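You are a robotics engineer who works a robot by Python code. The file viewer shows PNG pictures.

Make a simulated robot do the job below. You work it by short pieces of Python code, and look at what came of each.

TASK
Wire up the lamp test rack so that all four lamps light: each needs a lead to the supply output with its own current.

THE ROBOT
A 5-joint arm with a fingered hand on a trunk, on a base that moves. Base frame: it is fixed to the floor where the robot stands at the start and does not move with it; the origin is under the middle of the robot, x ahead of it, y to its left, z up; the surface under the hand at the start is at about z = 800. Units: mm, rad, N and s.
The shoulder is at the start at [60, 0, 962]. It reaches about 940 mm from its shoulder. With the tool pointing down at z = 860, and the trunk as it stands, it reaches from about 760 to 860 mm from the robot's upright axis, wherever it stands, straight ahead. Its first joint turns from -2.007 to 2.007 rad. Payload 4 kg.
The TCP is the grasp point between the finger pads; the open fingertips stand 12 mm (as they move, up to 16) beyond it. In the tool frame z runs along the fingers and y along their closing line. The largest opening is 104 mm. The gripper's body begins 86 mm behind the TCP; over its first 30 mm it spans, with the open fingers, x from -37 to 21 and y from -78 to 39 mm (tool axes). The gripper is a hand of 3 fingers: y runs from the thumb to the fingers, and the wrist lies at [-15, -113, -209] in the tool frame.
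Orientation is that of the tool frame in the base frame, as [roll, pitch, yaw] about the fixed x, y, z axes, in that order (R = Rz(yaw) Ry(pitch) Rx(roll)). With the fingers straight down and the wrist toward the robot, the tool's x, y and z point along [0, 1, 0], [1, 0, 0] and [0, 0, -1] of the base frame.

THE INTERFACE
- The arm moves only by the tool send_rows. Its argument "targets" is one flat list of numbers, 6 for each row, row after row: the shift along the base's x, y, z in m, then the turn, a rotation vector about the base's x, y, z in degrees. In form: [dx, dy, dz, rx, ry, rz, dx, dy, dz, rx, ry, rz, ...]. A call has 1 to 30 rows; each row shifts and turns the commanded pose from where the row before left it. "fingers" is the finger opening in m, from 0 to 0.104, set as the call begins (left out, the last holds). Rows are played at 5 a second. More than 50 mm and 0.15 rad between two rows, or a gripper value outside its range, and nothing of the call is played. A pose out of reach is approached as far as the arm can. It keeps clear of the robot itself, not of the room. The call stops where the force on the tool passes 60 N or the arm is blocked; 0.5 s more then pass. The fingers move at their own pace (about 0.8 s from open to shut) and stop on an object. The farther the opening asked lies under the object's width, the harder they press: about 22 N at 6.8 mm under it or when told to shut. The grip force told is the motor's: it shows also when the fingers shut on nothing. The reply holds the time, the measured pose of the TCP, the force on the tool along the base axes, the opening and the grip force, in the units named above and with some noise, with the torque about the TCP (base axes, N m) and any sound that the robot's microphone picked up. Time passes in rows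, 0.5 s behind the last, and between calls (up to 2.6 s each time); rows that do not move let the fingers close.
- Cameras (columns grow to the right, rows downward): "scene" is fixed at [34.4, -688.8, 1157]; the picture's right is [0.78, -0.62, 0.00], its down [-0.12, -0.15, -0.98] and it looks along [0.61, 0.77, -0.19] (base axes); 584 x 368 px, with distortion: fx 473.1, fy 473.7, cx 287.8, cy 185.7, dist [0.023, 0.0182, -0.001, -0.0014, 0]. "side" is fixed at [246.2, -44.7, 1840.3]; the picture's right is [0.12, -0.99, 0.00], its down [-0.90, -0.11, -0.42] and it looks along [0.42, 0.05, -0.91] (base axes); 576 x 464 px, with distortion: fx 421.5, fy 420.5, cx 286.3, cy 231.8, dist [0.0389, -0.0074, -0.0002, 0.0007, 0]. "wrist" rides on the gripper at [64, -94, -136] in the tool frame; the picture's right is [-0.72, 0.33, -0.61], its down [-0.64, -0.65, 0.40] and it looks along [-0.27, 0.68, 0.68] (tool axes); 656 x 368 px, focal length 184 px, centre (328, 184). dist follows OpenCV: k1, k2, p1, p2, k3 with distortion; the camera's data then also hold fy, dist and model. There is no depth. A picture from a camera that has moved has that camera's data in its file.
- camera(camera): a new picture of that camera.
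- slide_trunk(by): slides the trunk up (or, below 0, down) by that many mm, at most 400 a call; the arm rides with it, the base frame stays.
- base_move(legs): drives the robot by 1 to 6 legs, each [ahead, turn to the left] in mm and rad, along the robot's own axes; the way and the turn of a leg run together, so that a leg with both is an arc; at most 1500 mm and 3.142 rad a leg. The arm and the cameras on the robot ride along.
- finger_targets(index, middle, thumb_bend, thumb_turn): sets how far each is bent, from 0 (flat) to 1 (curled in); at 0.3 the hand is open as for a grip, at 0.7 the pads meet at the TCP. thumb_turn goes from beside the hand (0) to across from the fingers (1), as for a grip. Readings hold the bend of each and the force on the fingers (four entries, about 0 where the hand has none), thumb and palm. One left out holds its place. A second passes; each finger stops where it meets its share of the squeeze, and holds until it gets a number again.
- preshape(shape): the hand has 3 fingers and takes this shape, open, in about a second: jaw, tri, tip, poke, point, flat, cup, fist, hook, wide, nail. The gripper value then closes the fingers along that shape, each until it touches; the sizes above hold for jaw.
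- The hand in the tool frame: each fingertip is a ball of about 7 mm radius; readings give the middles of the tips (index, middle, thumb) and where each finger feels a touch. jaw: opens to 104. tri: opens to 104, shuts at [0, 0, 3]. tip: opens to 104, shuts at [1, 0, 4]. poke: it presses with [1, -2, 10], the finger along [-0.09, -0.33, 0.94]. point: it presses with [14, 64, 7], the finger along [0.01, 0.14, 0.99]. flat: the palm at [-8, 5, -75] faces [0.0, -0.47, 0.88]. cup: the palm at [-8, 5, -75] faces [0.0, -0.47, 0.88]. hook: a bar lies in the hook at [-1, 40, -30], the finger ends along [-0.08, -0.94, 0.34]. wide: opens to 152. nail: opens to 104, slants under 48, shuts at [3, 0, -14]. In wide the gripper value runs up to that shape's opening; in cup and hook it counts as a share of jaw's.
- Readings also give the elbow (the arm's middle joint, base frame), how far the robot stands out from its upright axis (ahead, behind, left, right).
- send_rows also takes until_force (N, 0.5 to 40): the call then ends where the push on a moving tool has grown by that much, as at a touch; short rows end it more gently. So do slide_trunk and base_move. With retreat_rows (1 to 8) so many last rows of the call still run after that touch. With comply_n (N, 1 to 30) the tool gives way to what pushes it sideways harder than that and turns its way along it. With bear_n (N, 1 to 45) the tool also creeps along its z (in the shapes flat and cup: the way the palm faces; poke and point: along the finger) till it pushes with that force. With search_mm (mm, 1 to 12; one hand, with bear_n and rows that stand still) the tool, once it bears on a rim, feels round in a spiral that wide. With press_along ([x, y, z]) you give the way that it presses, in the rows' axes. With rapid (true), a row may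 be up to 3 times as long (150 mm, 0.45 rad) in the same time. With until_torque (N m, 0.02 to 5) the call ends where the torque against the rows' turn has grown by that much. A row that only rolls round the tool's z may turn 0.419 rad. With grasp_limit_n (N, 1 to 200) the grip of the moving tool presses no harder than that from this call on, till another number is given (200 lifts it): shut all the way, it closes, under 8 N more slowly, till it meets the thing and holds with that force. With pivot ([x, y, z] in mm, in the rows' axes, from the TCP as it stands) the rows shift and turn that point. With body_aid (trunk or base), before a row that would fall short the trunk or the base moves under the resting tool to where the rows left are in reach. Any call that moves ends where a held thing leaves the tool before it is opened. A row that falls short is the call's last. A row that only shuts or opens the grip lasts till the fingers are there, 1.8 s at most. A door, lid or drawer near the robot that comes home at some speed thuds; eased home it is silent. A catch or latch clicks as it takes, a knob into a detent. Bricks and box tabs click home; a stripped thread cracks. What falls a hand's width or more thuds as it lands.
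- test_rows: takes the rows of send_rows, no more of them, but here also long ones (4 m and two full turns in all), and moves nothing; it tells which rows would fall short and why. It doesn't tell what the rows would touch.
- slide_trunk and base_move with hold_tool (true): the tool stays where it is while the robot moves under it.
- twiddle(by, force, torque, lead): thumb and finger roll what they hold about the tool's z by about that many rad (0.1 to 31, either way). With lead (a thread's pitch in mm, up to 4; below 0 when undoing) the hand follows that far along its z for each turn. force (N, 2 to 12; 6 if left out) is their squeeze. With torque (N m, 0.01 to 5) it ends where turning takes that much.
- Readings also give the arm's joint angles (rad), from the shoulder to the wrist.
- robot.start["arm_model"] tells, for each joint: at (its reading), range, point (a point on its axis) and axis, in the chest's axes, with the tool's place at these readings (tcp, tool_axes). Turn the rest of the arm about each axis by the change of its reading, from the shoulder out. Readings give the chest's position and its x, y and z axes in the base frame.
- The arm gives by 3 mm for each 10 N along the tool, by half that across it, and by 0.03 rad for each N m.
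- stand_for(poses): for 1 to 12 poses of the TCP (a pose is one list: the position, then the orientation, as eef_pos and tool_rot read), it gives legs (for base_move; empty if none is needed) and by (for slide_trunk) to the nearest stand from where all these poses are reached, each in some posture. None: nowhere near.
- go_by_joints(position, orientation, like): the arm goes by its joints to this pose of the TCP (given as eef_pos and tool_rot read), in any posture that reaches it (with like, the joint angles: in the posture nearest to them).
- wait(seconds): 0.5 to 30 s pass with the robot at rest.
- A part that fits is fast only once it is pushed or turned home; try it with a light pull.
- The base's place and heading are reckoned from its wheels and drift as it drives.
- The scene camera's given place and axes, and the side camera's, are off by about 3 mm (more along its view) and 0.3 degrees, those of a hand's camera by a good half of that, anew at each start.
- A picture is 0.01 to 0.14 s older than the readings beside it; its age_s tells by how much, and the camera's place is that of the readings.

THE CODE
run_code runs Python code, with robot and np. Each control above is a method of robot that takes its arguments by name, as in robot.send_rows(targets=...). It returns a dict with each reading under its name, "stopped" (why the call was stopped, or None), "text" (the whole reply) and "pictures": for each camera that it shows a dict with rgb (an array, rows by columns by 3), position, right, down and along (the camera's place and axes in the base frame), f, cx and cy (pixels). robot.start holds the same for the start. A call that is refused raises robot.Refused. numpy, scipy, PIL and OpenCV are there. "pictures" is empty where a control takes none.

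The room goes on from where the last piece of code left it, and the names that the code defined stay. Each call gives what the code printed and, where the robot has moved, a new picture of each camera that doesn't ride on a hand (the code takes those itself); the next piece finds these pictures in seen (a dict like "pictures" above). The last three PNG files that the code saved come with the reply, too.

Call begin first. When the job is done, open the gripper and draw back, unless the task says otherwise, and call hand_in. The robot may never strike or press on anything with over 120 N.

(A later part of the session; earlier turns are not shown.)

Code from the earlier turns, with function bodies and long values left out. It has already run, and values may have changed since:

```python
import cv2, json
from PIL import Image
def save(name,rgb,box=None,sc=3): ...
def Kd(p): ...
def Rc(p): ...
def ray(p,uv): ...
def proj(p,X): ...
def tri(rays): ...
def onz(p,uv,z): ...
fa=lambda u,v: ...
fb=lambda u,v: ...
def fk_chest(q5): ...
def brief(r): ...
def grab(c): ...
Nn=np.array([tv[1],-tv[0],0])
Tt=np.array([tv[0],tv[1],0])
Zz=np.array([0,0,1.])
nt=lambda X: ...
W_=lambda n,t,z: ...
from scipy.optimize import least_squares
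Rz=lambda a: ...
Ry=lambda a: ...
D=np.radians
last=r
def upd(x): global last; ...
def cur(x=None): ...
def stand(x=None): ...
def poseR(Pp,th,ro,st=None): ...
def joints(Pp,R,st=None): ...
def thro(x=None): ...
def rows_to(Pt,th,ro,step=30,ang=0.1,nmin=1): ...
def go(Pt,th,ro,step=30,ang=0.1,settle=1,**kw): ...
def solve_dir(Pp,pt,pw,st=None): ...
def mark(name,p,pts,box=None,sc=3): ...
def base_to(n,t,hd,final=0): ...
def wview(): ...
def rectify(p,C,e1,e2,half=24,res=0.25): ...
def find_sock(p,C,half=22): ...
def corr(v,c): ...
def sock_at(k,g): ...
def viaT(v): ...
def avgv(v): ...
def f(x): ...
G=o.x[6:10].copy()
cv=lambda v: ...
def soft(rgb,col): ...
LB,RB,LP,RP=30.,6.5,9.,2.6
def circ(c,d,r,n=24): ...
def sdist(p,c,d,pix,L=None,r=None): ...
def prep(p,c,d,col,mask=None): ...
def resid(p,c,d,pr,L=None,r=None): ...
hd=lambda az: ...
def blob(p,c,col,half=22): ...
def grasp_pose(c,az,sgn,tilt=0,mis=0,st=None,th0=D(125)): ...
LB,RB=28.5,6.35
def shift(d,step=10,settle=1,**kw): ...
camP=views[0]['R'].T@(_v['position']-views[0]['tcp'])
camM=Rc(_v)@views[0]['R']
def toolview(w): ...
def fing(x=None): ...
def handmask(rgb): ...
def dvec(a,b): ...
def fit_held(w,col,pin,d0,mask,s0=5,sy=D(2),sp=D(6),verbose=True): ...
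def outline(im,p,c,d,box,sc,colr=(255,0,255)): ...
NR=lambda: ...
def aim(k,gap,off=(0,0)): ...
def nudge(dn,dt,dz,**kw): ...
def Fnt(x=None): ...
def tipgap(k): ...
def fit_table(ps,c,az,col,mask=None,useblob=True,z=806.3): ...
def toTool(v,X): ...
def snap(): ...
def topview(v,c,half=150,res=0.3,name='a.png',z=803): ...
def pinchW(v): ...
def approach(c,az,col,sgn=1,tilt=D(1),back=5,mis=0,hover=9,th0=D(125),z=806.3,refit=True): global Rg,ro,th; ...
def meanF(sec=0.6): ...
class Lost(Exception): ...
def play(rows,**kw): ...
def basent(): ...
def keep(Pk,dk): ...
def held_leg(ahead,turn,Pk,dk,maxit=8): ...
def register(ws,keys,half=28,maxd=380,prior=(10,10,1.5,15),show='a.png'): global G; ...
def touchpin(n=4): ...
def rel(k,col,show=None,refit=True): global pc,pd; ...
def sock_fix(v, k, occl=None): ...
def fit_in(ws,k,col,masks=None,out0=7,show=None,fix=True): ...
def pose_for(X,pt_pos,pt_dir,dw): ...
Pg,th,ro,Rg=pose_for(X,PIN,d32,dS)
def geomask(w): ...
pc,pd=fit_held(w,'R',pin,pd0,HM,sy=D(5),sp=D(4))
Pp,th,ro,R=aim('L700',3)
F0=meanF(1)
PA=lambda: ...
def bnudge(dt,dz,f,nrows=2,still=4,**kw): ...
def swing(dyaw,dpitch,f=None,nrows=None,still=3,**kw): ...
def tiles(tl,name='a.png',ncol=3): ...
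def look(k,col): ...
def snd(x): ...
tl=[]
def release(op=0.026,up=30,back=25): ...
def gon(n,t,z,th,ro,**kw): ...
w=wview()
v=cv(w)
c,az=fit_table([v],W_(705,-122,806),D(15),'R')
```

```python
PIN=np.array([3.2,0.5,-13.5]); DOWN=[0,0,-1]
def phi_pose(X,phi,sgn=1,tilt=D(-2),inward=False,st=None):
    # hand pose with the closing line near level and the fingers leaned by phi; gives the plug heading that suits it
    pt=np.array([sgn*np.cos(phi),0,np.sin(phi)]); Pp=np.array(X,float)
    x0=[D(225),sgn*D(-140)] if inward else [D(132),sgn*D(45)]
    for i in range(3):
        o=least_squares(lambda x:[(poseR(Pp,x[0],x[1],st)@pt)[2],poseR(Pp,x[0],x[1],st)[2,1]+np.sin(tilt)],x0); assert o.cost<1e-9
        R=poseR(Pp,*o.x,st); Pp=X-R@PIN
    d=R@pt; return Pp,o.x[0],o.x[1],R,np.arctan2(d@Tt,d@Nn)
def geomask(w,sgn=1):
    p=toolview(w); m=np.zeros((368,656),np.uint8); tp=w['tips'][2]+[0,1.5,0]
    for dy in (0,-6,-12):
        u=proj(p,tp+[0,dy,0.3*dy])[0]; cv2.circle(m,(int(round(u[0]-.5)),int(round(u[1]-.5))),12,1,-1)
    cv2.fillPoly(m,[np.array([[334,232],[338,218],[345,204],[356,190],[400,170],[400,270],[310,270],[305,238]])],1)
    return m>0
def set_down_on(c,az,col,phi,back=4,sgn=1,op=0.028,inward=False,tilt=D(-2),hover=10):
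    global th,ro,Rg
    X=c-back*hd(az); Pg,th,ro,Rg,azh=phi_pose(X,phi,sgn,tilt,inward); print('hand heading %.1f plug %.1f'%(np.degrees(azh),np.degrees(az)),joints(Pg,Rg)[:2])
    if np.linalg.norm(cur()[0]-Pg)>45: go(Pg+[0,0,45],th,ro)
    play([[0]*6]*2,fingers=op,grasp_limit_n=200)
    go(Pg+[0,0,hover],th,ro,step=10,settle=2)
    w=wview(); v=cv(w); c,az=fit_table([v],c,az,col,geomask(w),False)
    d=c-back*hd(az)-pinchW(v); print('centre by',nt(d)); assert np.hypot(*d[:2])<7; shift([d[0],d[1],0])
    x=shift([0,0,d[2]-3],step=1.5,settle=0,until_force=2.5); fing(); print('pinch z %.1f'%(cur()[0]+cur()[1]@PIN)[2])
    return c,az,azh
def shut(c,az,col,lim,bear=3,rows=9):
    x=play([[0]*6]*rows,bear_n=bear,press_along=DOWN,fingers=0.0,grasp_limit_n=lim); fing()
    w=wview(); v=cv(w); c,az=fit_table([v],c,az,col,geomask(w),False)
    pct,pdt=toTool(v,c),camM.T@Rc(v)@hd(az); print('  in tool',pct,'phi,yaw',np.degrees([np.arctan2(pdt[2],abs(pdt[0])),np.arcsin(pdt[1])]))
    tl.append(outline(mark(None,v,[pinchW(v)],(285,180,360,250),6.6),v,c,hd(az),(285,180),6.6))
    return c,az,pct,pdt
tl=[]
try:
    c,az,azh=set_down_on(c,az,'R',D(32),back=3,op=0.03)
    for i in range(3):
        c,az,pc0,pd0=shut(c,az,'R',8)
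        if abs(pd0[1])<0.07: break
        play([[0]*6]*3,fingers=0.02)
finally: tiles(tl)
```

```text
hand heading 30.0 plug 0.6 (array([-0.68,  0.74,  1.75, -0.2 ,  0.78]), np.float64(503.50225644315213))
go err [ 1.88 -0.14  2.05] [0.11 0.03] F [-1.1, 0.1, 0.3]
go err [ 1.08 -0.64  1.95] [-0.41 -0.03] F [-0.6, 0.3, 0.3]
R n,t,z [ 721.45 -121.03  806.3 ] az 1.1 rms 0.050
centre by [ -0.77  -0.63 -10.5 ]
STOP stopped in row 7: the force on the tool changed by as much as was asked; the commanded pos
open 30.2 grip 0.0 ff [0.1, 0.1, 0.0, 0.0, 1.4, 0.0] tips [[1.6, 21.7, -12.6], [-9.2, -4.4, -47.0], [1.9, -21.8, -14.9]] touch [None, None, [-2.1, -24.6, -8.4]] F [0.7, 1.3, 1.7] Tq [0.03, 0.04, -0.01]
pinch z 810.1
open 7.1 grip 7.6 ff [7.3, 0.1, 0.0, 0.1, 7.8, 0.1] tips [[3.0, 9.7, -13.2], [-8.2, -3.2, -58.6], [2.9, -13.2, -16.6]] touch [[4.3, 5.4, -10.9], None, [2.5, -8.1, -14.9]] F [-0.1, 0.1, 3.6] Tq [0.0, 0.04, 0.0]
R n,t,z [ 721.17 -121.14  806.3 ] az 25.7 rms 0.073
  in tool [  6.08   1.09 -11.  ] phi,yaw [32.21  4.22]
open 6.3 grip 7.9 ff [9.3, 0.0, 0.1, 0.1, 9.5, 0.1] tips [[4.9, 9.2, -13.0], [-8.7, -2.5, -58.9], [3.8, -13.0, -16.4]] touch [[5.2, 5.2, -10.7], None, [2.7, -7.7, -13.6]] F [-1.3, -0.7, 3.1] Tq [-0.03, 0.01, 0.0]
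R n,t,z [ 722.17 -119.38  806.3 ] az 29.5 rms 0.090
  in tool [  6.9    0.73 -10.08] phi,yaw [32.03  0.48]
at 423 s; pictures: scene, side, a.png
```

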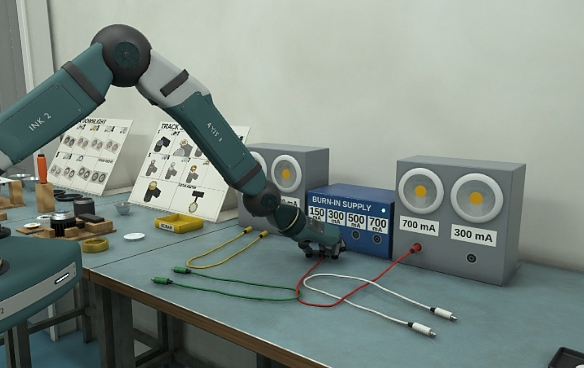

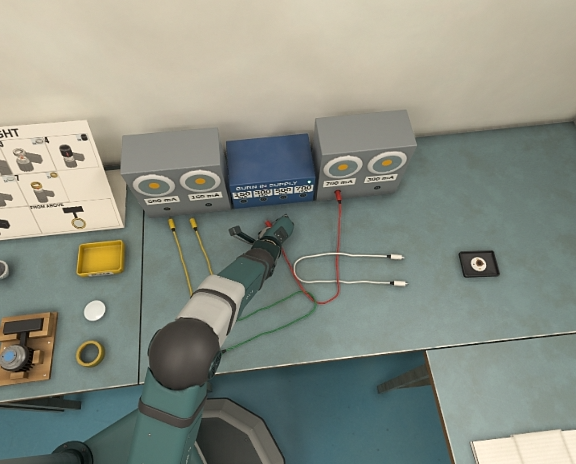

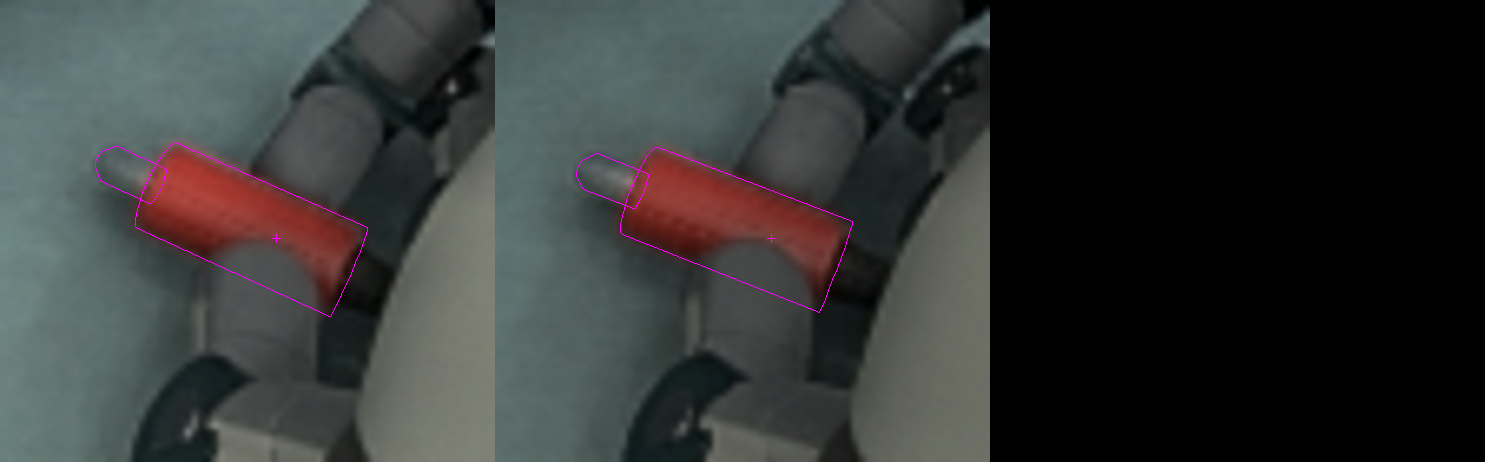

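```python
def lay(X,phi,sgn=1,inward=False,tilt=D(-2),h=14):
    Pg,th,ro,R,azh=phi_pose(X,phi,sgn,tilt,inward); print('lay heading %.1f'%np.degrees(azh),joints(Pg,R)[1])
    go(Pg+[0,0,h],th,ro,step=8,ang=0.05); fing()
    shift([0,0,-h-2],step=1.5,settle=0,until_force=2.5); fing()
    play([[0]*6]*2,fingers=0.012); play([[0]*6]*3,fingers=0.026); shift([0,0,45],step=10,settle=2)
    return azh
play([[0]*6]*4,bear_n=3,press_along=DOWN,fingers=0.0,grasp_limit_n=20); fing()
shift([0,0,14],step=4); fing()
azR=lay(W_(700,-232,808),D(32))
v=cv(wview()); topview(v,(660,-220),120,0.3)
```

```text
open 4.6 grip 20.5 ff [20.1, 0.0, 0.1, 0.1, 20.2, 0.0] tips [[3.0, 7.6, -13.2], [-8.7, -2.5, -58.9], [3.4, -13.2, -15.8]] touch [[4.5, 4.0, -9.0], None, [2.4, -8.1, -12.5]] F [0.3, 0.7, 3.6] Tq [-0.01, 0.01, -0.02]
open 4.3 grip 8.9 ff [9.6, 0.0, 0.0, 0.0, 9.2, 0.0] tips [[5.5, 8.5, -13.1], [-8.7, -2.5, -58.9], [3.0, -14.5, -15.2]] touch [[5.7, 4.2, -10.2], None, [3.6, -8.6, -13.3]] F [0.1, 0.8, 0.5] Tq [-0.02, 0.01, -0.03]
lay heading 21.2 539.0606594511106
go err [-0.73 -1.32  0.35] [-0.01 -0.14] F [0.0, 0.6, -0.6]
open 4.3 grip 9.2 ff [9.6, 0.1, 0.0, 0.0, 9.3, 0.0] tips [[5.5, 8.5, -13.1], [-8.7, -2.5, -58.9], [3.0, -14.5, -15.2]] touch [[5.0, 3.7, -10.0], None, [2.8, -9.3, -13.0]] F [0.0, 0.6, -0.6] Tq [0.0, 0.0, 0.01]
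STOP stopped in row 11: the force on the tool changed by as much as was asked; the commanded po
open 4.9 grip 11.9 ff [12.7, 0.0, 0.1, 0.1, 12.0, 0.0] tips [[3.4, 7.9, -13.1], [-8.7, -2.5, -58.9], [4.7, -13.7, -15.0]] touch [[4.7, 4.2, -9.4], None, [4.5, -9.7, -12.6]] F [0.3, 0.6, 1.2] Tq [0.0, 0.01, 0.03]
at 434 s; pictures: scene, side, a.png
```

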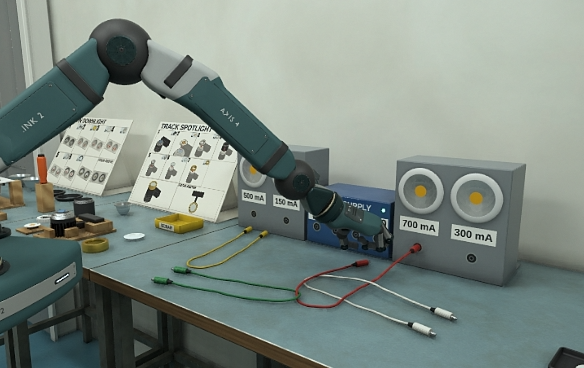

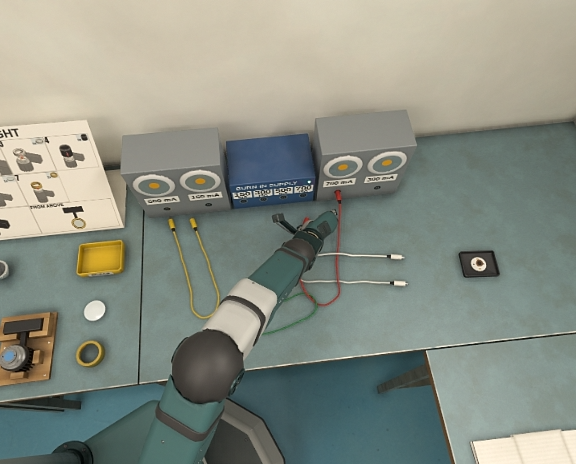

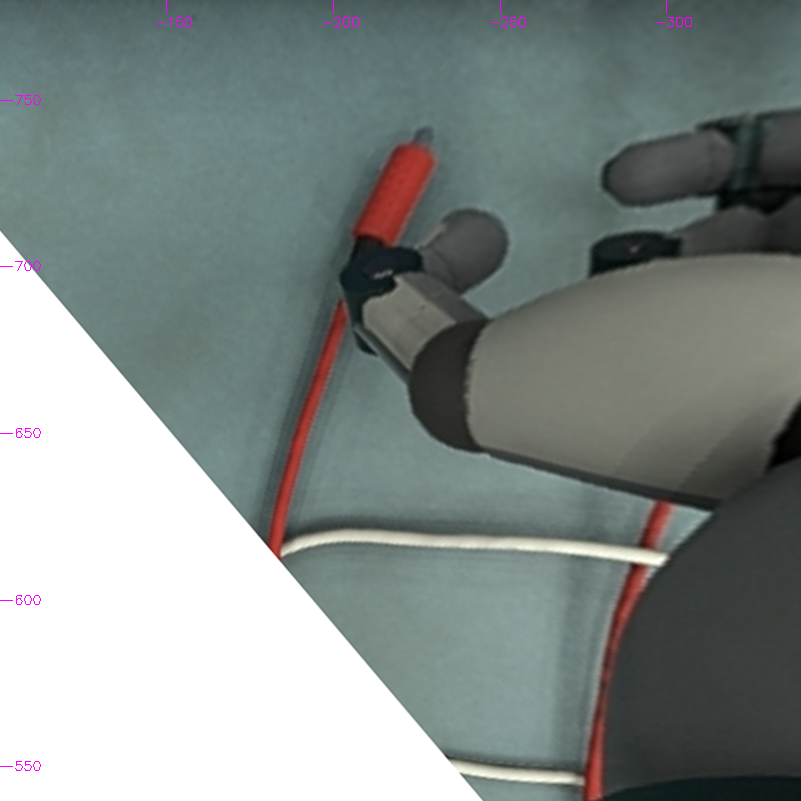

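```python
gon(620,-150,980,135,55); gon(520,0,1100,145,55)
b=basent(); print(b)
L=(342-b[1])/-np.sin(D(b[2]))
upd(robot.base_move(legs=[[float(-L),0]])); b=basent(); print(b,last['stopped'])
S_,h_=stand(); go(S_+np.array([420*np.cos(h_),420*np.sin(h_),130]),D(150),D(55))
upd(robot.base_move(legs=[[0,float(D(-20-b[2]))]])); b=basent(); print(b,last['stopped'])
upd(robot.base_move(legs=[[float((72-b[0])/np.cos(D(b[2]))),0]])); print(basent(),last['stopped'],nt(stand()[0]))
gon(640,40,1000,135,58); gon(660,30,900,132,58,settle=2)
ws=[wview()]; register(ws,['L500','L150','S150','S300','S500'],32)
v=cv(ws[0]); topview(v,(680,80),125,0.3,name='b.png')
```

```text
go err [-2.89 -0.95  2.4 ] [ 0.1  -0.11] F [0.4, -0.1, 0.2]
go err [ 1.12  0.99 -2.  ] [-0.04  0.18] F [1.2, 0.7, 0.7]
[ 79.79 198.16 -64.93]
[ 12.54 342.31 -64.87] None
go err [134.42 215.24 -21.7 ] [-3.27  0.18] F [0.0, 0.0, -0.6]
[  7.36 340.87 -18.52] None
[ 73.39 320.32 -18.24] None [130.33 303.12 993.9 ]
go err [-2.45  1.32  1.7 ] [-0.13 -0.02] F [-0.2, 0.6, -0.2]
go err [3.27 0.38 0.  ] [0.3 0.1] F [-0.7, 0.0, -1.2]
G [-4.27  3.35  3.91  8.34] n 5 res [-0.  -0.  -0.   0.1  0.1 -0.1  0.  -0.1 -0.   0.1]
at 450 s; pictures: scene, side, a.png, b.png
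```

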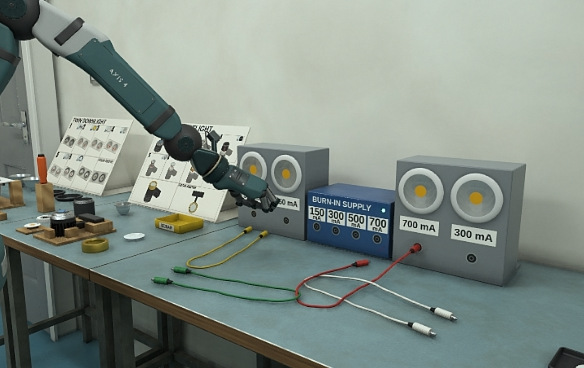

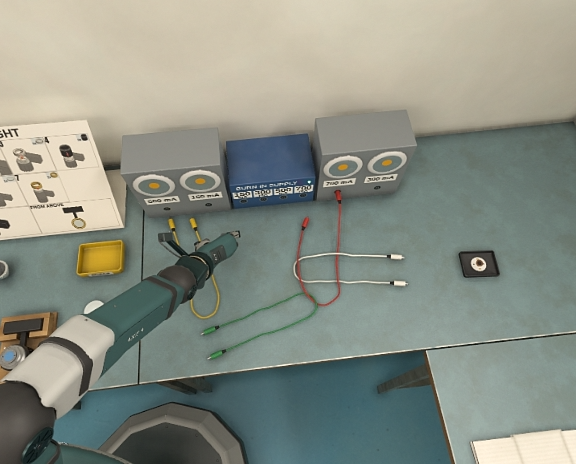

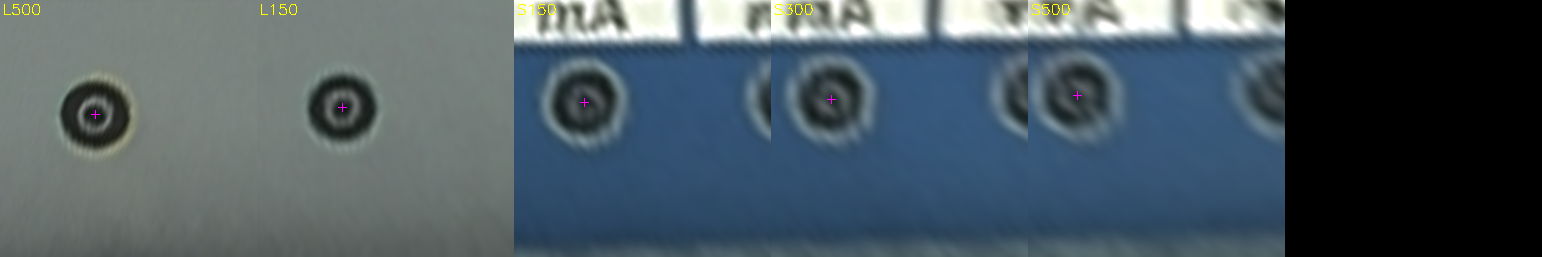

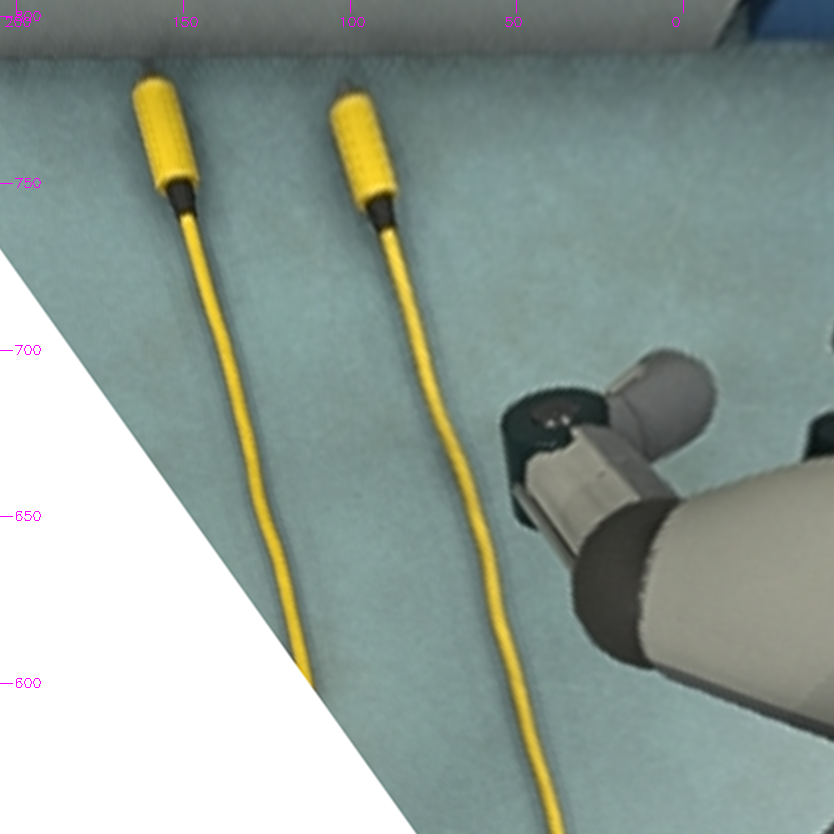

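```python
_go=go
def go(Pt,th,ro,**kw):
    x=_go(Pt,th,ro,**kw)
    if np.linalg.norm(cur()[0]-Pt)>9 and not x['stopped']: print(x['text']); raise Lost('fell short')
    return x
c,az=fit_table([v],W_(759,96,806),D(14),'Y')
X=c-6*hd(az); Pg,th,ro,Rg,azh=phi_pose(X,D(33)); print(np.degrees(azh))
play([[0]*6]*2,fingers=0.026,grasp_limit_n=200)
go(Pg-28*hd(az)+[0,0,40],th,ro); go(Pg-28*hd(az)+[0,0,13],th,ro,step=10,settle=2)
x=shift(Pg+[0,0,13]-cur()[0],step=2,settle=1,until_force=2.5); fing(); print(nt(cur()[0]-Pg))
w=wview(); v=cv(w); c,az=fit_table([v],c,az,'Y',geomask(w),False)
mark('a.png',v,[pinchW(v)],(258,130,418,270),7);
```

```text
Y n,t,z [757.78  96.18 806.3 ] az 16.1 rms 0.126
33.82465574015817
go err [-2.25 -1.04 -2.73] [-0.36 -0.26] F [0.3, -0.4, -0.4]
go err [2.05 0.36 2.27] [0.27 0.14] F [0.6, 0.1, -0.2]
open 27.3 grip 0.0 ff [0.0, 0.0, 0.0, 0.1, 0.1, 0.1] tips [[1.3, 21.0, -14.4], [-9.7, -3.7, -46.7], [1.4, -20.7, -14.8]] touch None F [-0.1, 0.2, -0.8] Tq [0.02, 0.0, 0.02]
[-1.05 -0.53 11.17]
Y n,t,z [756.26  95.89 806.3 ] az 17.3 rms 0.123
at 457 s; pictures: scene, side, a.png
```

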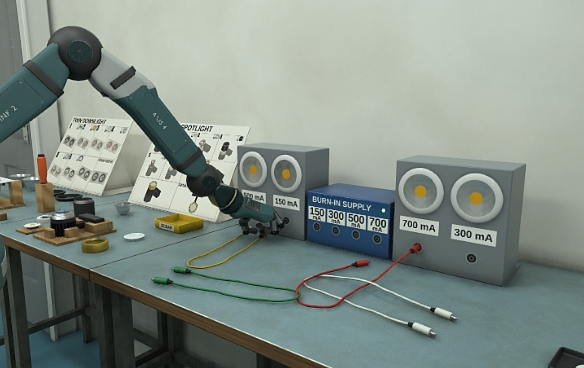

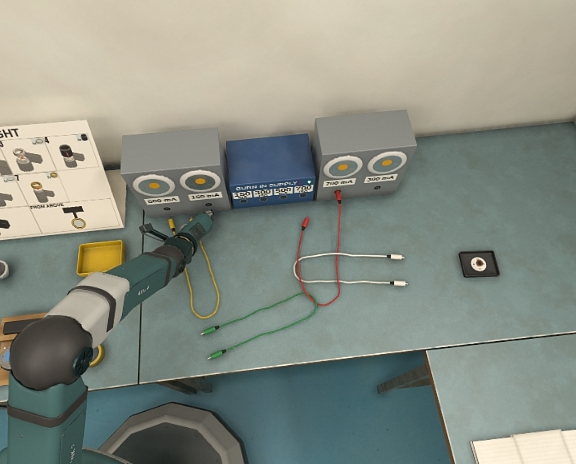

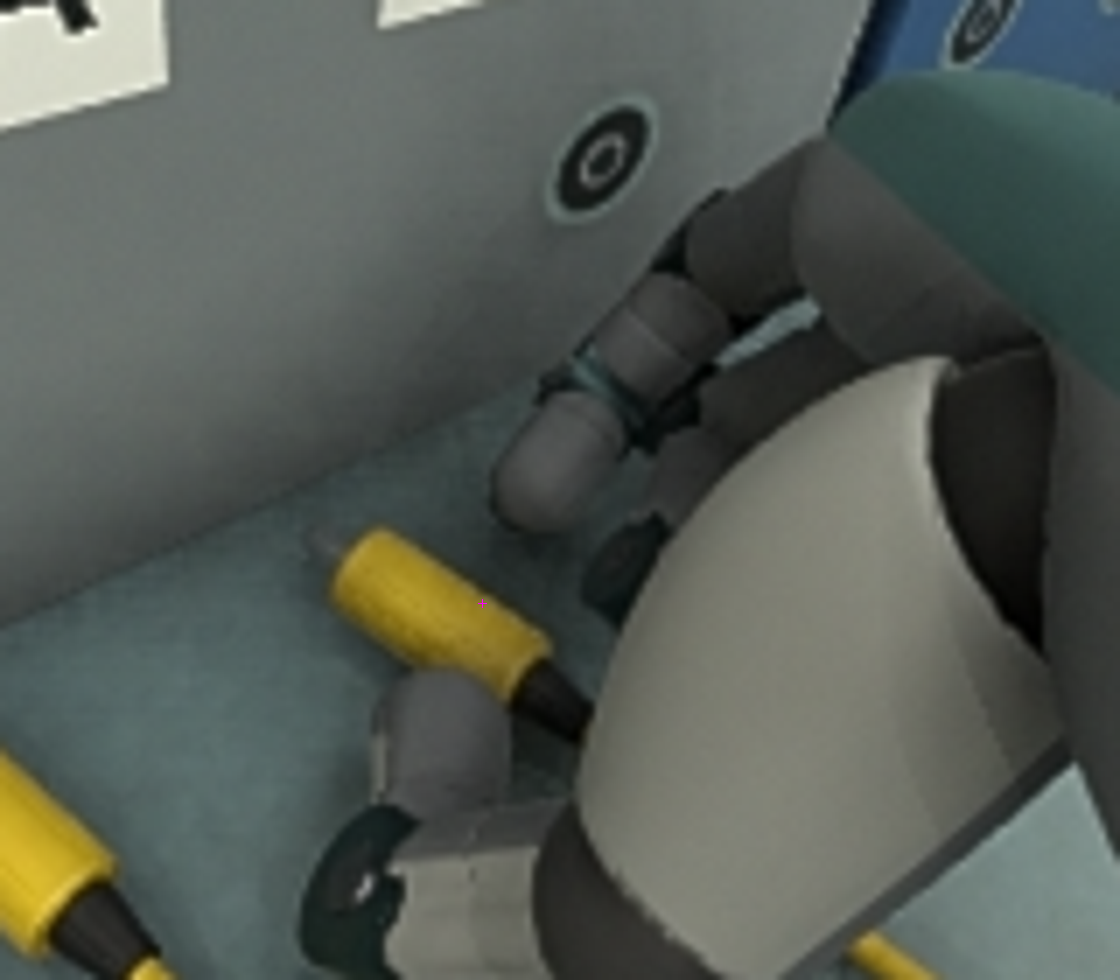

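```python
def down_on(c,az,back):
    v=cv(wview()); d=c-back*hd(az)-pinchW(v); print('centre by',nt(d)); assert np.hypot(*d[:2])<7; shift([d[0],d[1],0])
    shift([0,0,d[2]-3],step=1.5,settle=0,until_force=2.5); fing(); print('pinch z %.1f'%(cur()[0]+cur()[1]@PIN)[2])
def grip(c,az,col):
    for i in range(3):
        c,az,pc0,pd0=shut(c,az,col,8)
        if abs(pd0[1])<0.06: break
        play([[0]*6]*3,fingers=0.019)
    c,az,pc0,pd0=shut(c,az,col,200,rows=5)
    return c,az,pc0,pd0
tl=[]
try:
    down_on(c,az,5.5); c,az,pc0,pd0=grip(c,az,'Y')
    pinT=touchpin(2); pin=pc0-pd0*((pc0-PIN)@pd0); print('pin by table',pin,'by touch',pinT)
    shift([0,0,14]-3*Nn,step=4); fing()
    w=wview(); HM=geomask(w); pinT=touchpin(3); print(pinT); pc,pd=fit_held(w,'Y',pin,pd0,HM,sy=D(2),sp=D(4))
    tl.append(outline(mark(None,w,[],(285,180,360,250),6.6),toolview(w),pc,pd,(285,180),6.6))
finally: tiles(tl)
```

```text
centre by [  0.54  -0.41 -10.29]
STOP stopped in row 8: the force on the tool changed by as much as was asked; the commanded pos
open 27.1 grip 0.1 ff [0.0, 0.1, 0.0, 0.0, 0.5, 0.1] tips [[1.3, 21.0, -14.4], [-9.7, -3.7, -46.7], [1.4, -20.7, -14.8]] touch [None, None, [-2.7, -22.8, -7.3]] F [0.3, 0.3, 0.9] Tq [0.03, 0.03, 0.01]
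pinch z 809.0
open 5.9 grip 8.0 ff [9.3, 0.0, 0.0, 0.1, 10.5, 0.0] tips [[3.6, 8.0, -12.7], [-8.5, -2.1, -59.1], [3.3, -14.4, -15.0]] touch [[4.1, 2.8, -12.6], None, [1.8, -8.8, -14.4]] F [-1.8, 0.1, 3.1] Tq [0.0, 0.02, -0.06]
Y n,t,z [755.67  98.64 806.3 ] az 32.8 rms 0.122
  in tool [ 8.23 -0.62 -9.36] phi,yaw [33.14  0.77]
open 4.3 grip 22.0 ff [21.3, 0.1, 0.1, 0.0, 22.3, 0.1] tips [[3.6, 8.0, -12.7], [-8.5, -2.1, -59.1], [2.5, -13.5, -14.8]] touch [[5.0, 4.3, -9.6], None, [3.1, -9.1, -12.9]] F [-0.6, 1.9, 2.9] Tq [-0.01, 0.0, -0.02]
Y n,t,z [755.38  98.55 806.3 ] az 34.3 rms 0.102
  in tool [ 7.9  -0.59 -9.08] phi,yaw [33.08 -0.74]
pin by table [  2.57  -0.51 -12.56] by touch [  4.    -0.93 -10.2 ]
open 4.8 grip 9.4 ff [12.9, 0.0, 0.0, 0.0, 12.5, 0.1] tips [[3.3, 8.0, -13.2], [-8.5, -2.1, -59.1], [1.1, -14.1, -14.4]] touch [[3.4, 3.7, -9.6], None, [0.8, -9.1, -13.2]] F [0.4, -0.2, -0.4] Tq [0.0, -0.02, 0.0]
[  1.97  -1.03 -10.93]
held c [ 7.39 -1.33 -9.18] phi,yaw [36.31 -0.23] tip [26.13 -1.42  4.58] ahead of pinch 5.9 rms 0.137
at 468 s; pictures: scene, side, a.png
```

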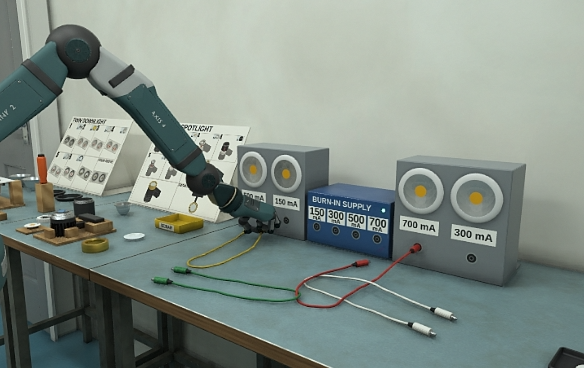

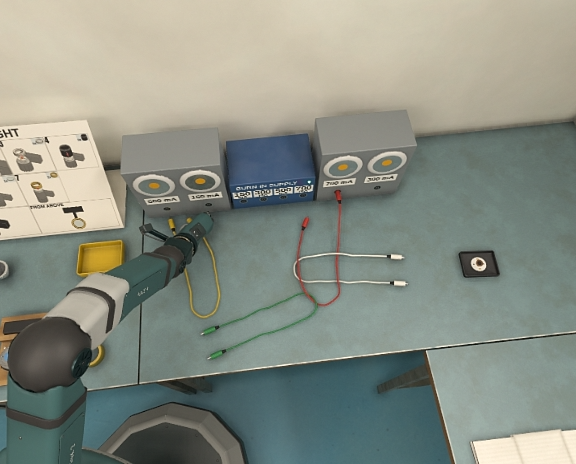

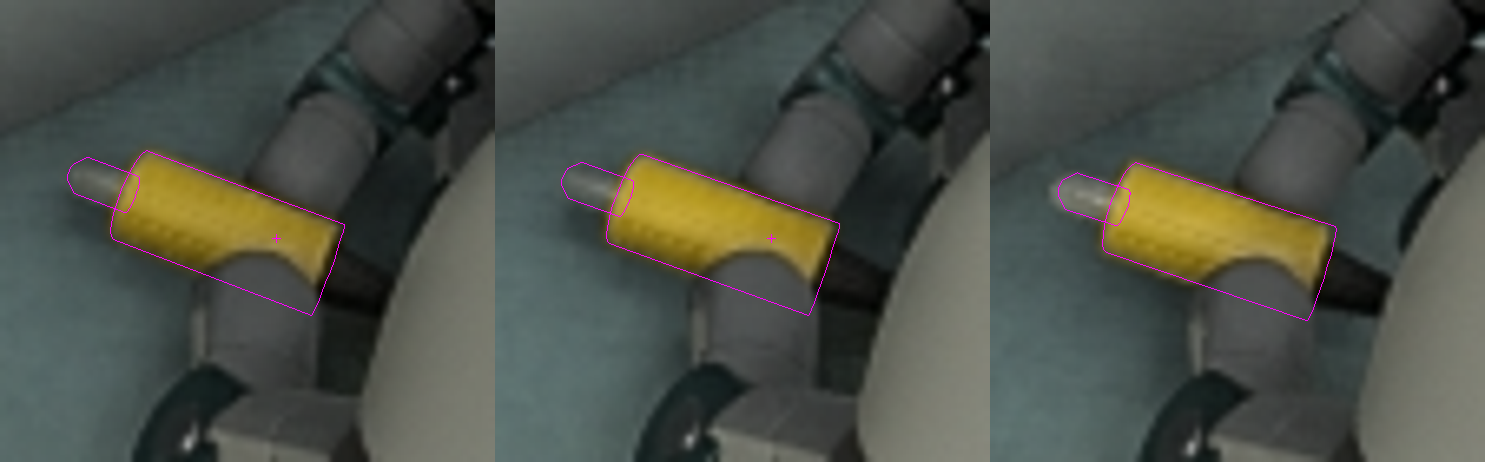

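```python
pin=np.array([2.2,-0.8,-11.3])
def rel(k,col,show=None,refit=True,seated=False):
    global pc,pd
    if last['opening']<0.8: raise Lost('empty')
    w=wview(); v=cv(w); Sp=sock_at(k,G)
    if refit: pc,pd=fit_held(w,col,pin,pd0,HM,verbose=False,sy=D(2.5),sp=D(4))
    v=sock_fix(v,k,col); S=Sp
    Rw=Rc(v).T@camM; toW=lambda X:v['position']+Rw@(X-camP)
    tip=toW(pc+pd*(LB/2+LP)); n=NR(); t=np.cross(Zz,n); e=S-tip; dw=Rw@pd
    print('gap %.1f  sock-tip t %.1f z %.1f | fix %s | yaw %.1f pitch %.1f | tip tool %s'%(e@n,e@t,e[2],v['fix'].round(1),np.degrees(dw@t),np.degrees(dw[2]),(pc+pd*(LB/2+LP)).round(1)))
    if show: Image.fromarray(outline(mark(None,v,[S],(268,170,368,250),10),toolview(w),pc,pd,(268,170),10)).save(show)
    global lastdir; lastdir=(np.degrees(dw@t),np.degrees(dw[2]))
    return e@n,e@t,e[2]
def look(k,col):
    r_=rel(k,col,'a.png'); tl.append(np.array(Image.open('a.png').crop((170,180,770,680)).resize((500,417)))); return r_
shift(-25*Nn+25*Zz,step=8)
pc,pd=fit_held(wview(),'Y',pin,pd0,HM,sy=D(2.5),sp=D(4))
Pp,th,ro,R=aim('S500',-9); print('reach',joints(Pp,R)[1],'tilt',np.degrees(np.arcsin(-R[2,1])))
Pp,th,ro,R=aim('S500',40,(0,4)); go(Pp,th,ro,step=12,ang=0.06,settle=2); fing()
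register([wview()],['S150','S300','S500','S700'],20,prior=(2,2,0.5,3),show=None)
print(touchpin(3))
tl=[]
g_,et,ez=look('S500','Y'); Pp,th,ro,R=aim('S500',14); go(Pp,th,ro,step=6,ang=0.04,settle=2)
g_,et,ez=look('S500','Y'); nudge(g_-5,et,ez,step=4,settle=2)
g_,et,ez=look('S500','Y'); tiles(tl)
```

```text
held c [ 6.85 -0.51 -7.94] phi,yaw [37.01  0.83] tip [25.41 -0.17  6.05] ahead of pinch 5.7 rms 0.129
reach 642.4675849050906 tilt 16.547079592071206
go err [-0.98 -0.55 -2.43] [-0.21  0.02] F [-0.8, 0.7, -0.3]
open 4.8 grip 9.9 ff [12.8, 0.1, 0.0, 0.1, 12.3, 0.0] tips [[3.3, 8.0, -13.2], [-8.5, -2.1, -59.1], [1.1, -14.1, -14.4]] touch [[3.0, 3.0, -9.8], None, [-0.2, -8.7, -12.6]] F [-0.8, 0.7, -0.3] Tq [0.0, -0.01, 0.0]
G [-5.12  4.26  3.98  9.31] n 4 res [-0.1 -0.   0.1 -0.  -0.  -0.  -0.   0.1]
[  2.07  -0.82 -10.53]
gap 40.0  sock-tip t 1.8 z -0.9 | fix [ 0.  -0.5  0.1] | yaw -0.6 pitch -0.9 | tip tool [25.1  0.3  6.5]
go err [0.34 0.13 1.5 ] [0.47 0.23] F [0.2, -0.3, -0.4]
gap 14.0  sock-tip t 0.0 z -1.3 | fix [-0.3 -0.3 -0.1] | yaw -0.1 pitch 0.1 | tip tool [25.3  0.1  6.2]
gap 3.8  sock-tip t 0.7 z -0.9 | fix [-0.  -0.4  0.1] | yaw 0.1 pitch 0.9 | tip tool [25.4  0.4  6.3]
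at 478 s; pictures: scene, side, a.png
```

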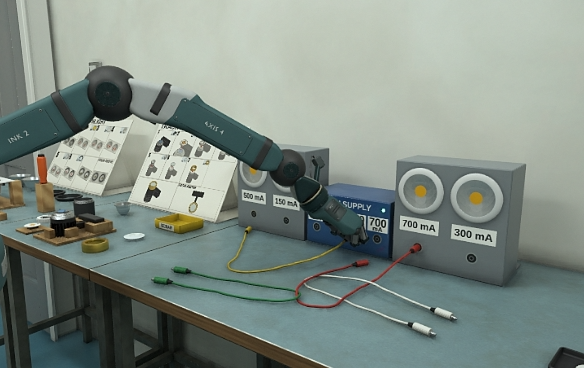

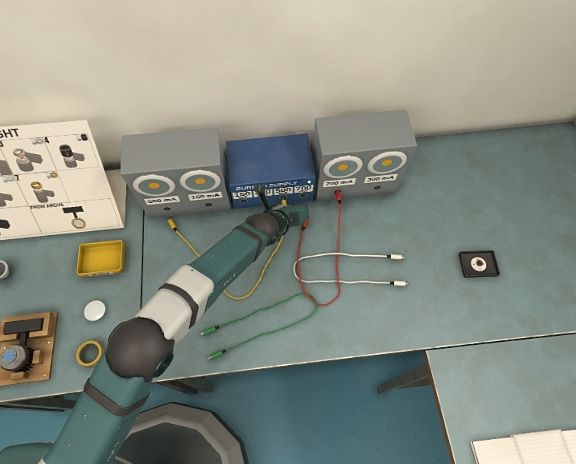

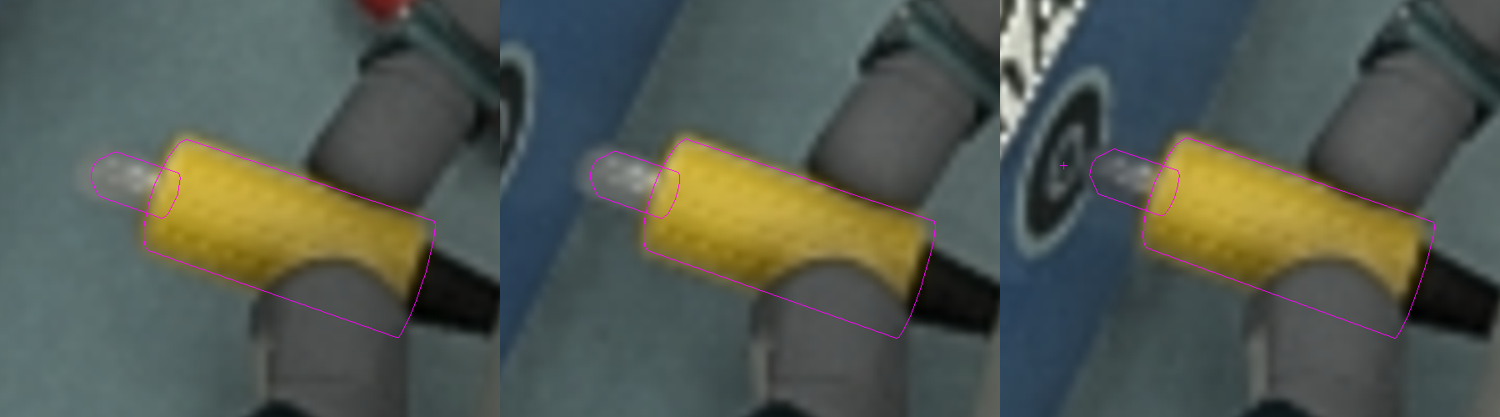

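```python
def reliefmask(p,c,d,pix,half=4.8):
    a=proj(p,c-d*(LB/2-2.5))[0]; b=proj(p,c-d*(LB/2+10))[0]; u=(b-a)/np.linalg.norm(b-a); q=pix-a; k=p['f']/((c-p['position'])@p['along'])
    return (q@u>0)&(np.abs(q[:,0]*u[1]-q[:,1]*u[0])<half*k)
_prep=prep
def prep(p,c,d,col,mask=None):
    pix,val=_prep(p,c,d,col,mask); k=~reliefmask(p,c,d,pix); return pix[k],val[k]
def fit_held(w,col,pin,d0,mask,s0=5,sy=D(2),sp=D(3),verbose=True):
    p=toolview(w); a0=np.arctan2(d0[2],d0[0]); b0=np.arcsin(d0[1]); x=np.array([*(pin+d0*s0),a0,b0,0])
    for it in range(3):
        pr=prep(p,x[:3],dvec(*x[3:5]),col,mask)
        def f(x):
            d=dvec(*x[3:5]); off=pin-x[:3]; off=off-d*(off@d)
            return np.r_[resid(p,x[:3],d,pr,LB+2*x[5],RB+x[5])/0.5,off/0.7,(x[3]-a0)/sp,(x[4]-b0)/sy,x[5]/0.3]
        o=least_squares(f,x,x_scale=[1,1,1,.05,.05,1]); x=o.x
    d=dvec(*x[3:5])
    if verbose: print('held c',x[:3],'phi,yaw',np.degrees(x[3:5]),'tip',x[:3]+d*(LB/2+LP),'ahead of pinch %.1f'%((x[:3]-pin)@d),'dil %.2f rms %.3f'%(x[5],o.fun[:-6].std()*.5))
    return x[:3],d
pc,pd=fit_held(wview(),'Y',pin,pd0,HM,sy=D(2.5),sp=D(3))
tl=[]
g_,et,ez=look('S500','Y'); Pp,th,ro,R=aim('S500',4.5); go(Pp,th,ro,step=3,ang=0.03,settle=2)
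g_,et,ez=look('S500','Y')
if np.hypot(et,ez)>0.6: nudge(0,et,ez,settle=2); g_,et,ez=look('S500','Y')
F0=meanF(1); print(F0)
try:
    x=nudge(g_+6,0,0,step=0.7,settle=0,until_force=3.5); fing(); print(meanF()-F0); g_,et,ez=look('S500','Y')
    x=play([[0]*6]*6,bear_n=5,press_along=PA()); fing(); print(meanF()-F0); g_,et,ez=look('S500','Y')
finally: tiles(tl)
```

```text
held c [ 7.24 -0.65 -8.11] phi,yaw [33.03 -1.04] tip [26.73 -1.07  4.56] ahead of pinch 6.0 dil -0.08 rms 0.120
gap 3.9  sock-tip t -0.2 z -3.4 | fix [-0.  -0.4  0.1] | yaw 1.6 pitch 5.2 | tip tool [26.7 -1.1  4.5]
go err [0.66 0.44 1.33] [0.15 0.08] F [-0.1, 1.3, -1.4]
gap 3.8  sock-tip t -0.0 z -1.4 | fix [-0.4 -0.5 -0.1] | yaw -0.0 pitch 1.6 | tip tool [27.3 -1.4  4.1]
gap 3.7  sock-tip t -0.2 z 0.2 | fix [ 0.4 -1.   0.3] | yaw -0.3 pitch 0.7 | tip tool [27.3 -1.2  4.4]
[-0.34 -0.12 -0.5 ]
STOP stopped in row 10: the force on the tool changed by as much as was asked; the commanded po
open 4.8 grip 18.0 ff [17.7, 0.1, 0.0, 0.1, 16.2, 0.0] tips [[3.3, 8.0, -13.2], [-8.5, -2.1, -59.1], [1.4, -14.1, -15.1]] touch [[5.4, 2.9, -9.0], None, [2.5, -9.6, -11.4]] F [0.5, -0.7, -1.0] Tq [0.02, 0.02, -0.06]
[ 0.22 -1.6  -0.8 ]
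gap -1.4  sock-tip t 0.1 z -0.4 | fix [0.3 0.3 0. ] | yaw -1.5 pitch 2.1 | tip tool [27.6 -1.   3.8]
open 3.6 grip 22.1 ff [21.5, 0.0, 0.0, 0.0, 19.5, 0.0] tips [[4.0, 7.5, -12.4], [-8.5, -2.1, -59.1], [1.3, -14.2, -14.9]] touch [[4.3, 2.6, -7.8], None, [2.1, -10.0, -11.3]] F [-1.6, -1.6, -0.5] Tq [0.01, -0.01, -0.08]
[-2.45 -0.73 -0.9 ]
gap -2.7  sock-tip t -0.1 z -0.5 | fix [ 0.1  0.5 -0.1] | yaw -2.3 pitch 2.5 | tip tool [26.9 -0.7  3.2]
at 488 s; pictures: scene, side, a.png
```

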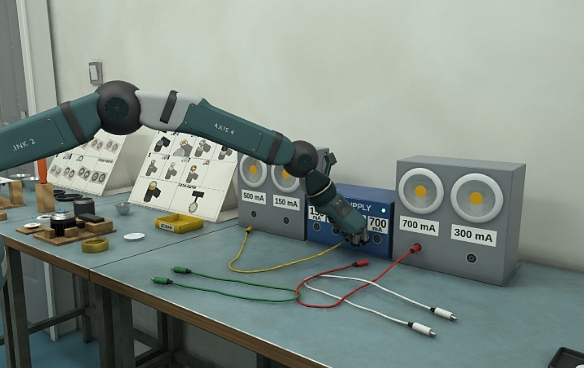

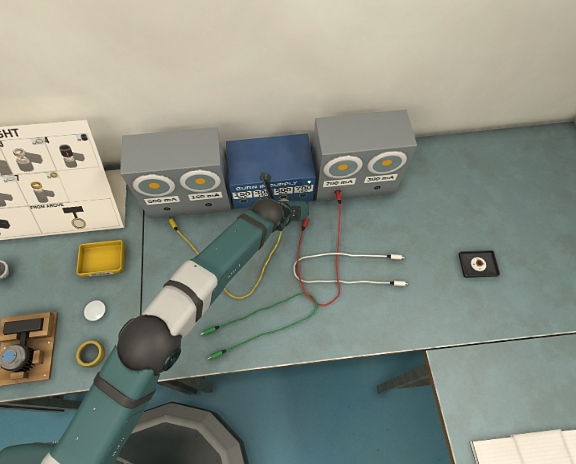

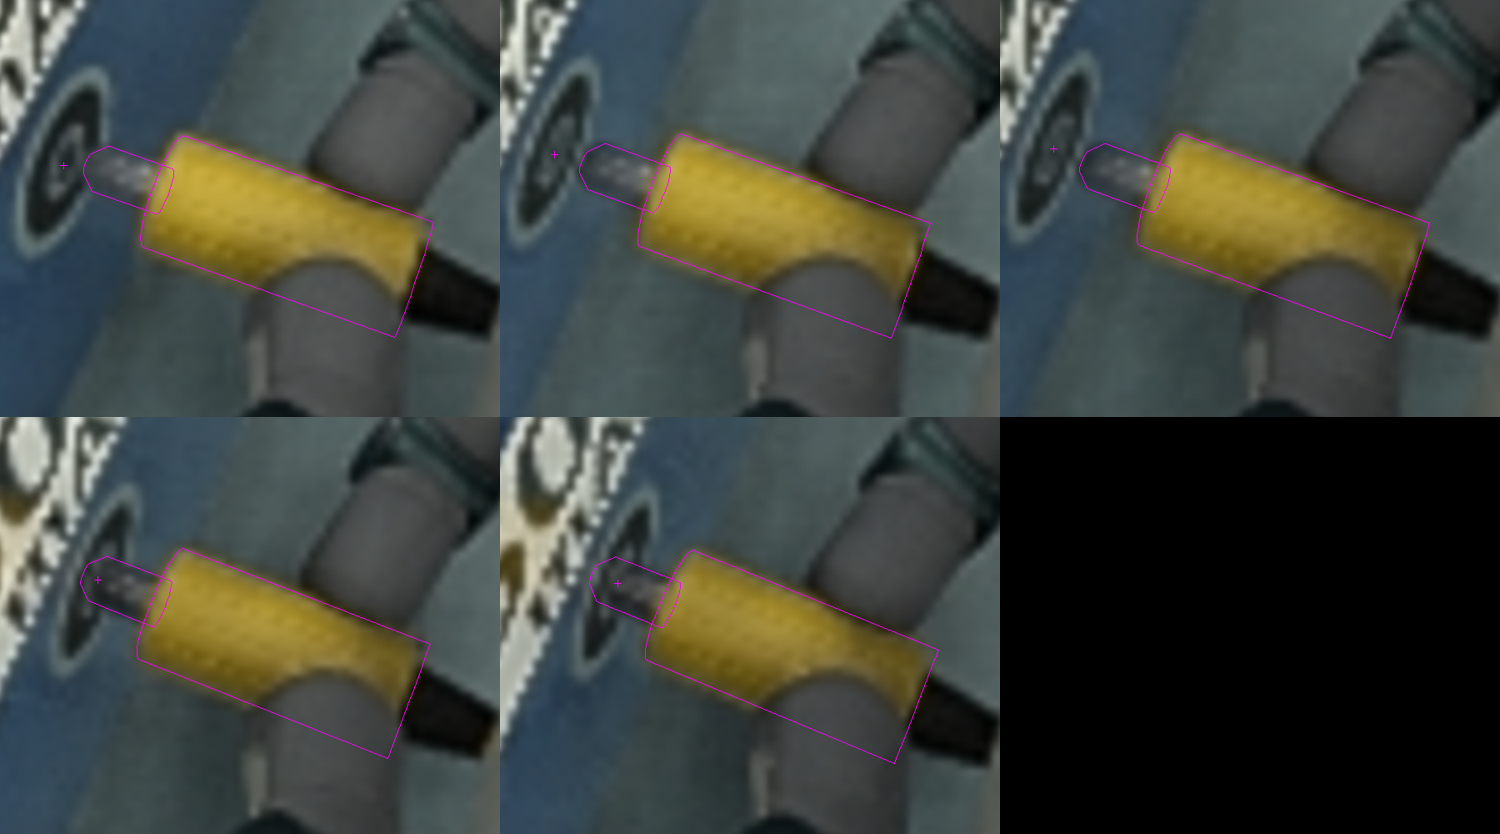

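```python
def push_home(k,col,forces=(11,12,13,14),rows=9):
    for f_ in forces:
        x=play([[0]*6]*rows,bear_n=f_,press_along=PA()); print(snd(x),x.get('mean force'),Fnt()-F0,last['opening'],last.get('touch'))
        g_,et,ez=look(k,col)
        if snd(x): return True
    return False
tl=[]
try:
    x=swing(2.3,-3.5,5); print(snd(x),Fnt()-F0); look('S500','Y')
    ok=push_home('S500','Y',(11,12)); print(ok)
finally: tiles(tl)
```

```text
[] [-5.43 -1.53 -1.7 ]
gap -3.2  sock-tip t 0.2 z 0.3 | fix [-0.3  0.4 -0.1] | yaw 1.2 pitch -2.0 | tip tool [26.5 -1.   3.7]
[] [-7.74, -3.7, -1.45] [-10.36  -1.44  -0.6 ] 3.5 [[3.3, 4.0, -8.6], None, [1.0, -9.7, -11.9]]
gap -4.6  sock-tip t 1.0 z 1.0 | fix [ 0.6 -0.6  0.2] | yaw 0.4 pitch -3.3 | tip tool [24.7 -0.6  3.1]
['heard: snap'] [-9.84, -3.72, -1.47] [-8.63 -1.97 -0.8 ] 4.4 [[4.2, 3.8, -9.3], None, [1.7, -9.0, -11.1]]
gap -8.8  sock-tip t 0.1 z -0.6 | fix [-0.1  0.9 -0.2] | yaw 0.7 pitch -2.4 | tip tool [26.7 -0.5  3.8]
True
at 493 s; pictures: scene, side, a.png
```

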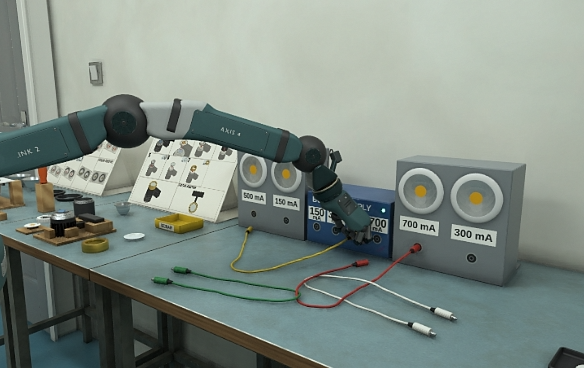

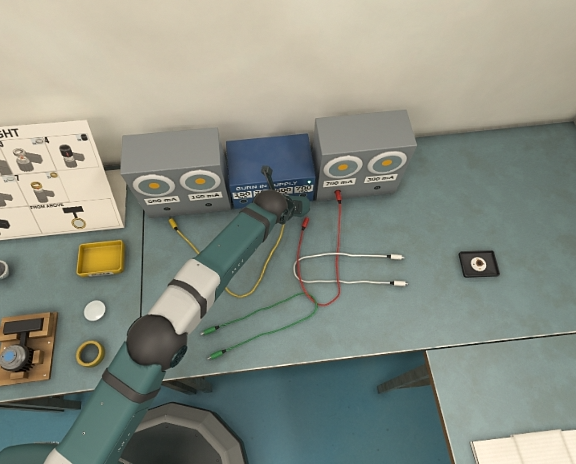

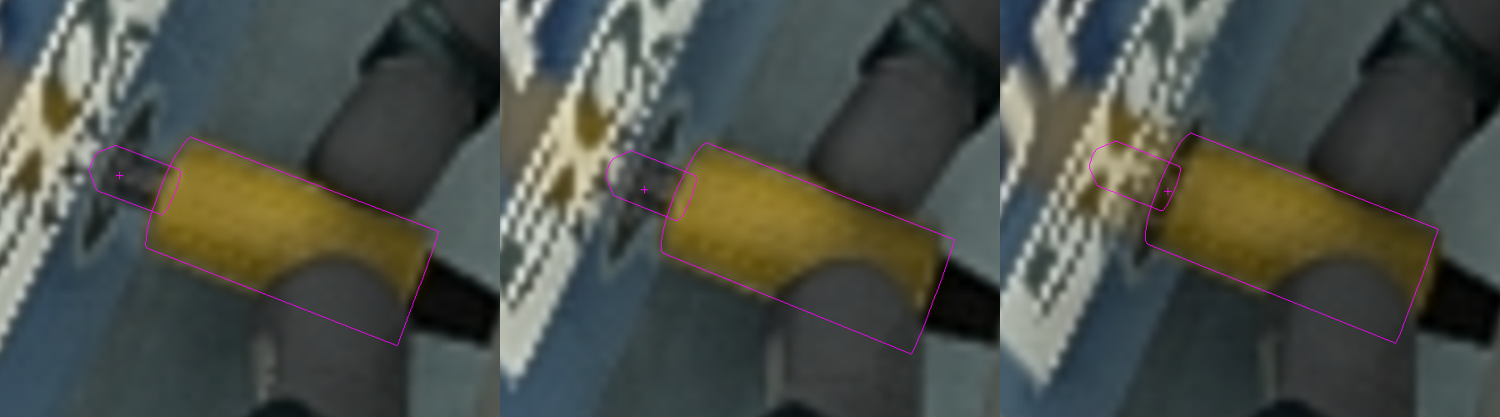

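```python
def seat_pull():
    x=play([[0]*6]*5,bear_n=11,press_along=PA()); print('seat',snd(x),Fnt()-F0); p1=cur()[0]
    for i in range(8):
        x=nudge(-1.5,0,0,settle=1); F=meanF()-F0
        if F[0]>1.8: break
    print('pull',F,'hand moved',nt(cur()[0]-p1),snd(x)); 
    x=play([[0]*6]*5,bear_n=4,press_along=PA()); nudge(-1.0,0,0)
seat_pull(); release()
w=wview(); fit_in([w],'S500','Y',out0=0,show='a.png')
gon(680,-60,920,135,58); gon(665,70,895,132,55,settle=2)
w=wview(); v=cv(w); topview(v,(690,90),110,0.3,name='b.png'); c,az=fit_table([v],W_(762,155,806),D(25),'Y')
```

```text
seat [] [-8.03 -1.19 -1.5 ]
pull [ 5.09  1.   -0.7 ] hand moved [-2.3  -0.17 -0.4 ] []
fix [array([-2.6,  5.2, -1.2])]
S500 pin showing 1.6 yaw -10.2 pitch -1.6 [-0.07  2.03 -0.17]
go err [2.05 1.24 1.9 ] [0.33 0.21] F [0.2, -0.3, -0.6]
go err [-0.06 -3.28 -0.7 ] [-0.28 -0.4 ] F [0.0, -0.3, 0.1]
Y n,t,z [762.55 150.   806.3 ] az 26.1 rms 0.100
at 511 s; pictures: scene, side, a.png, b.png
```

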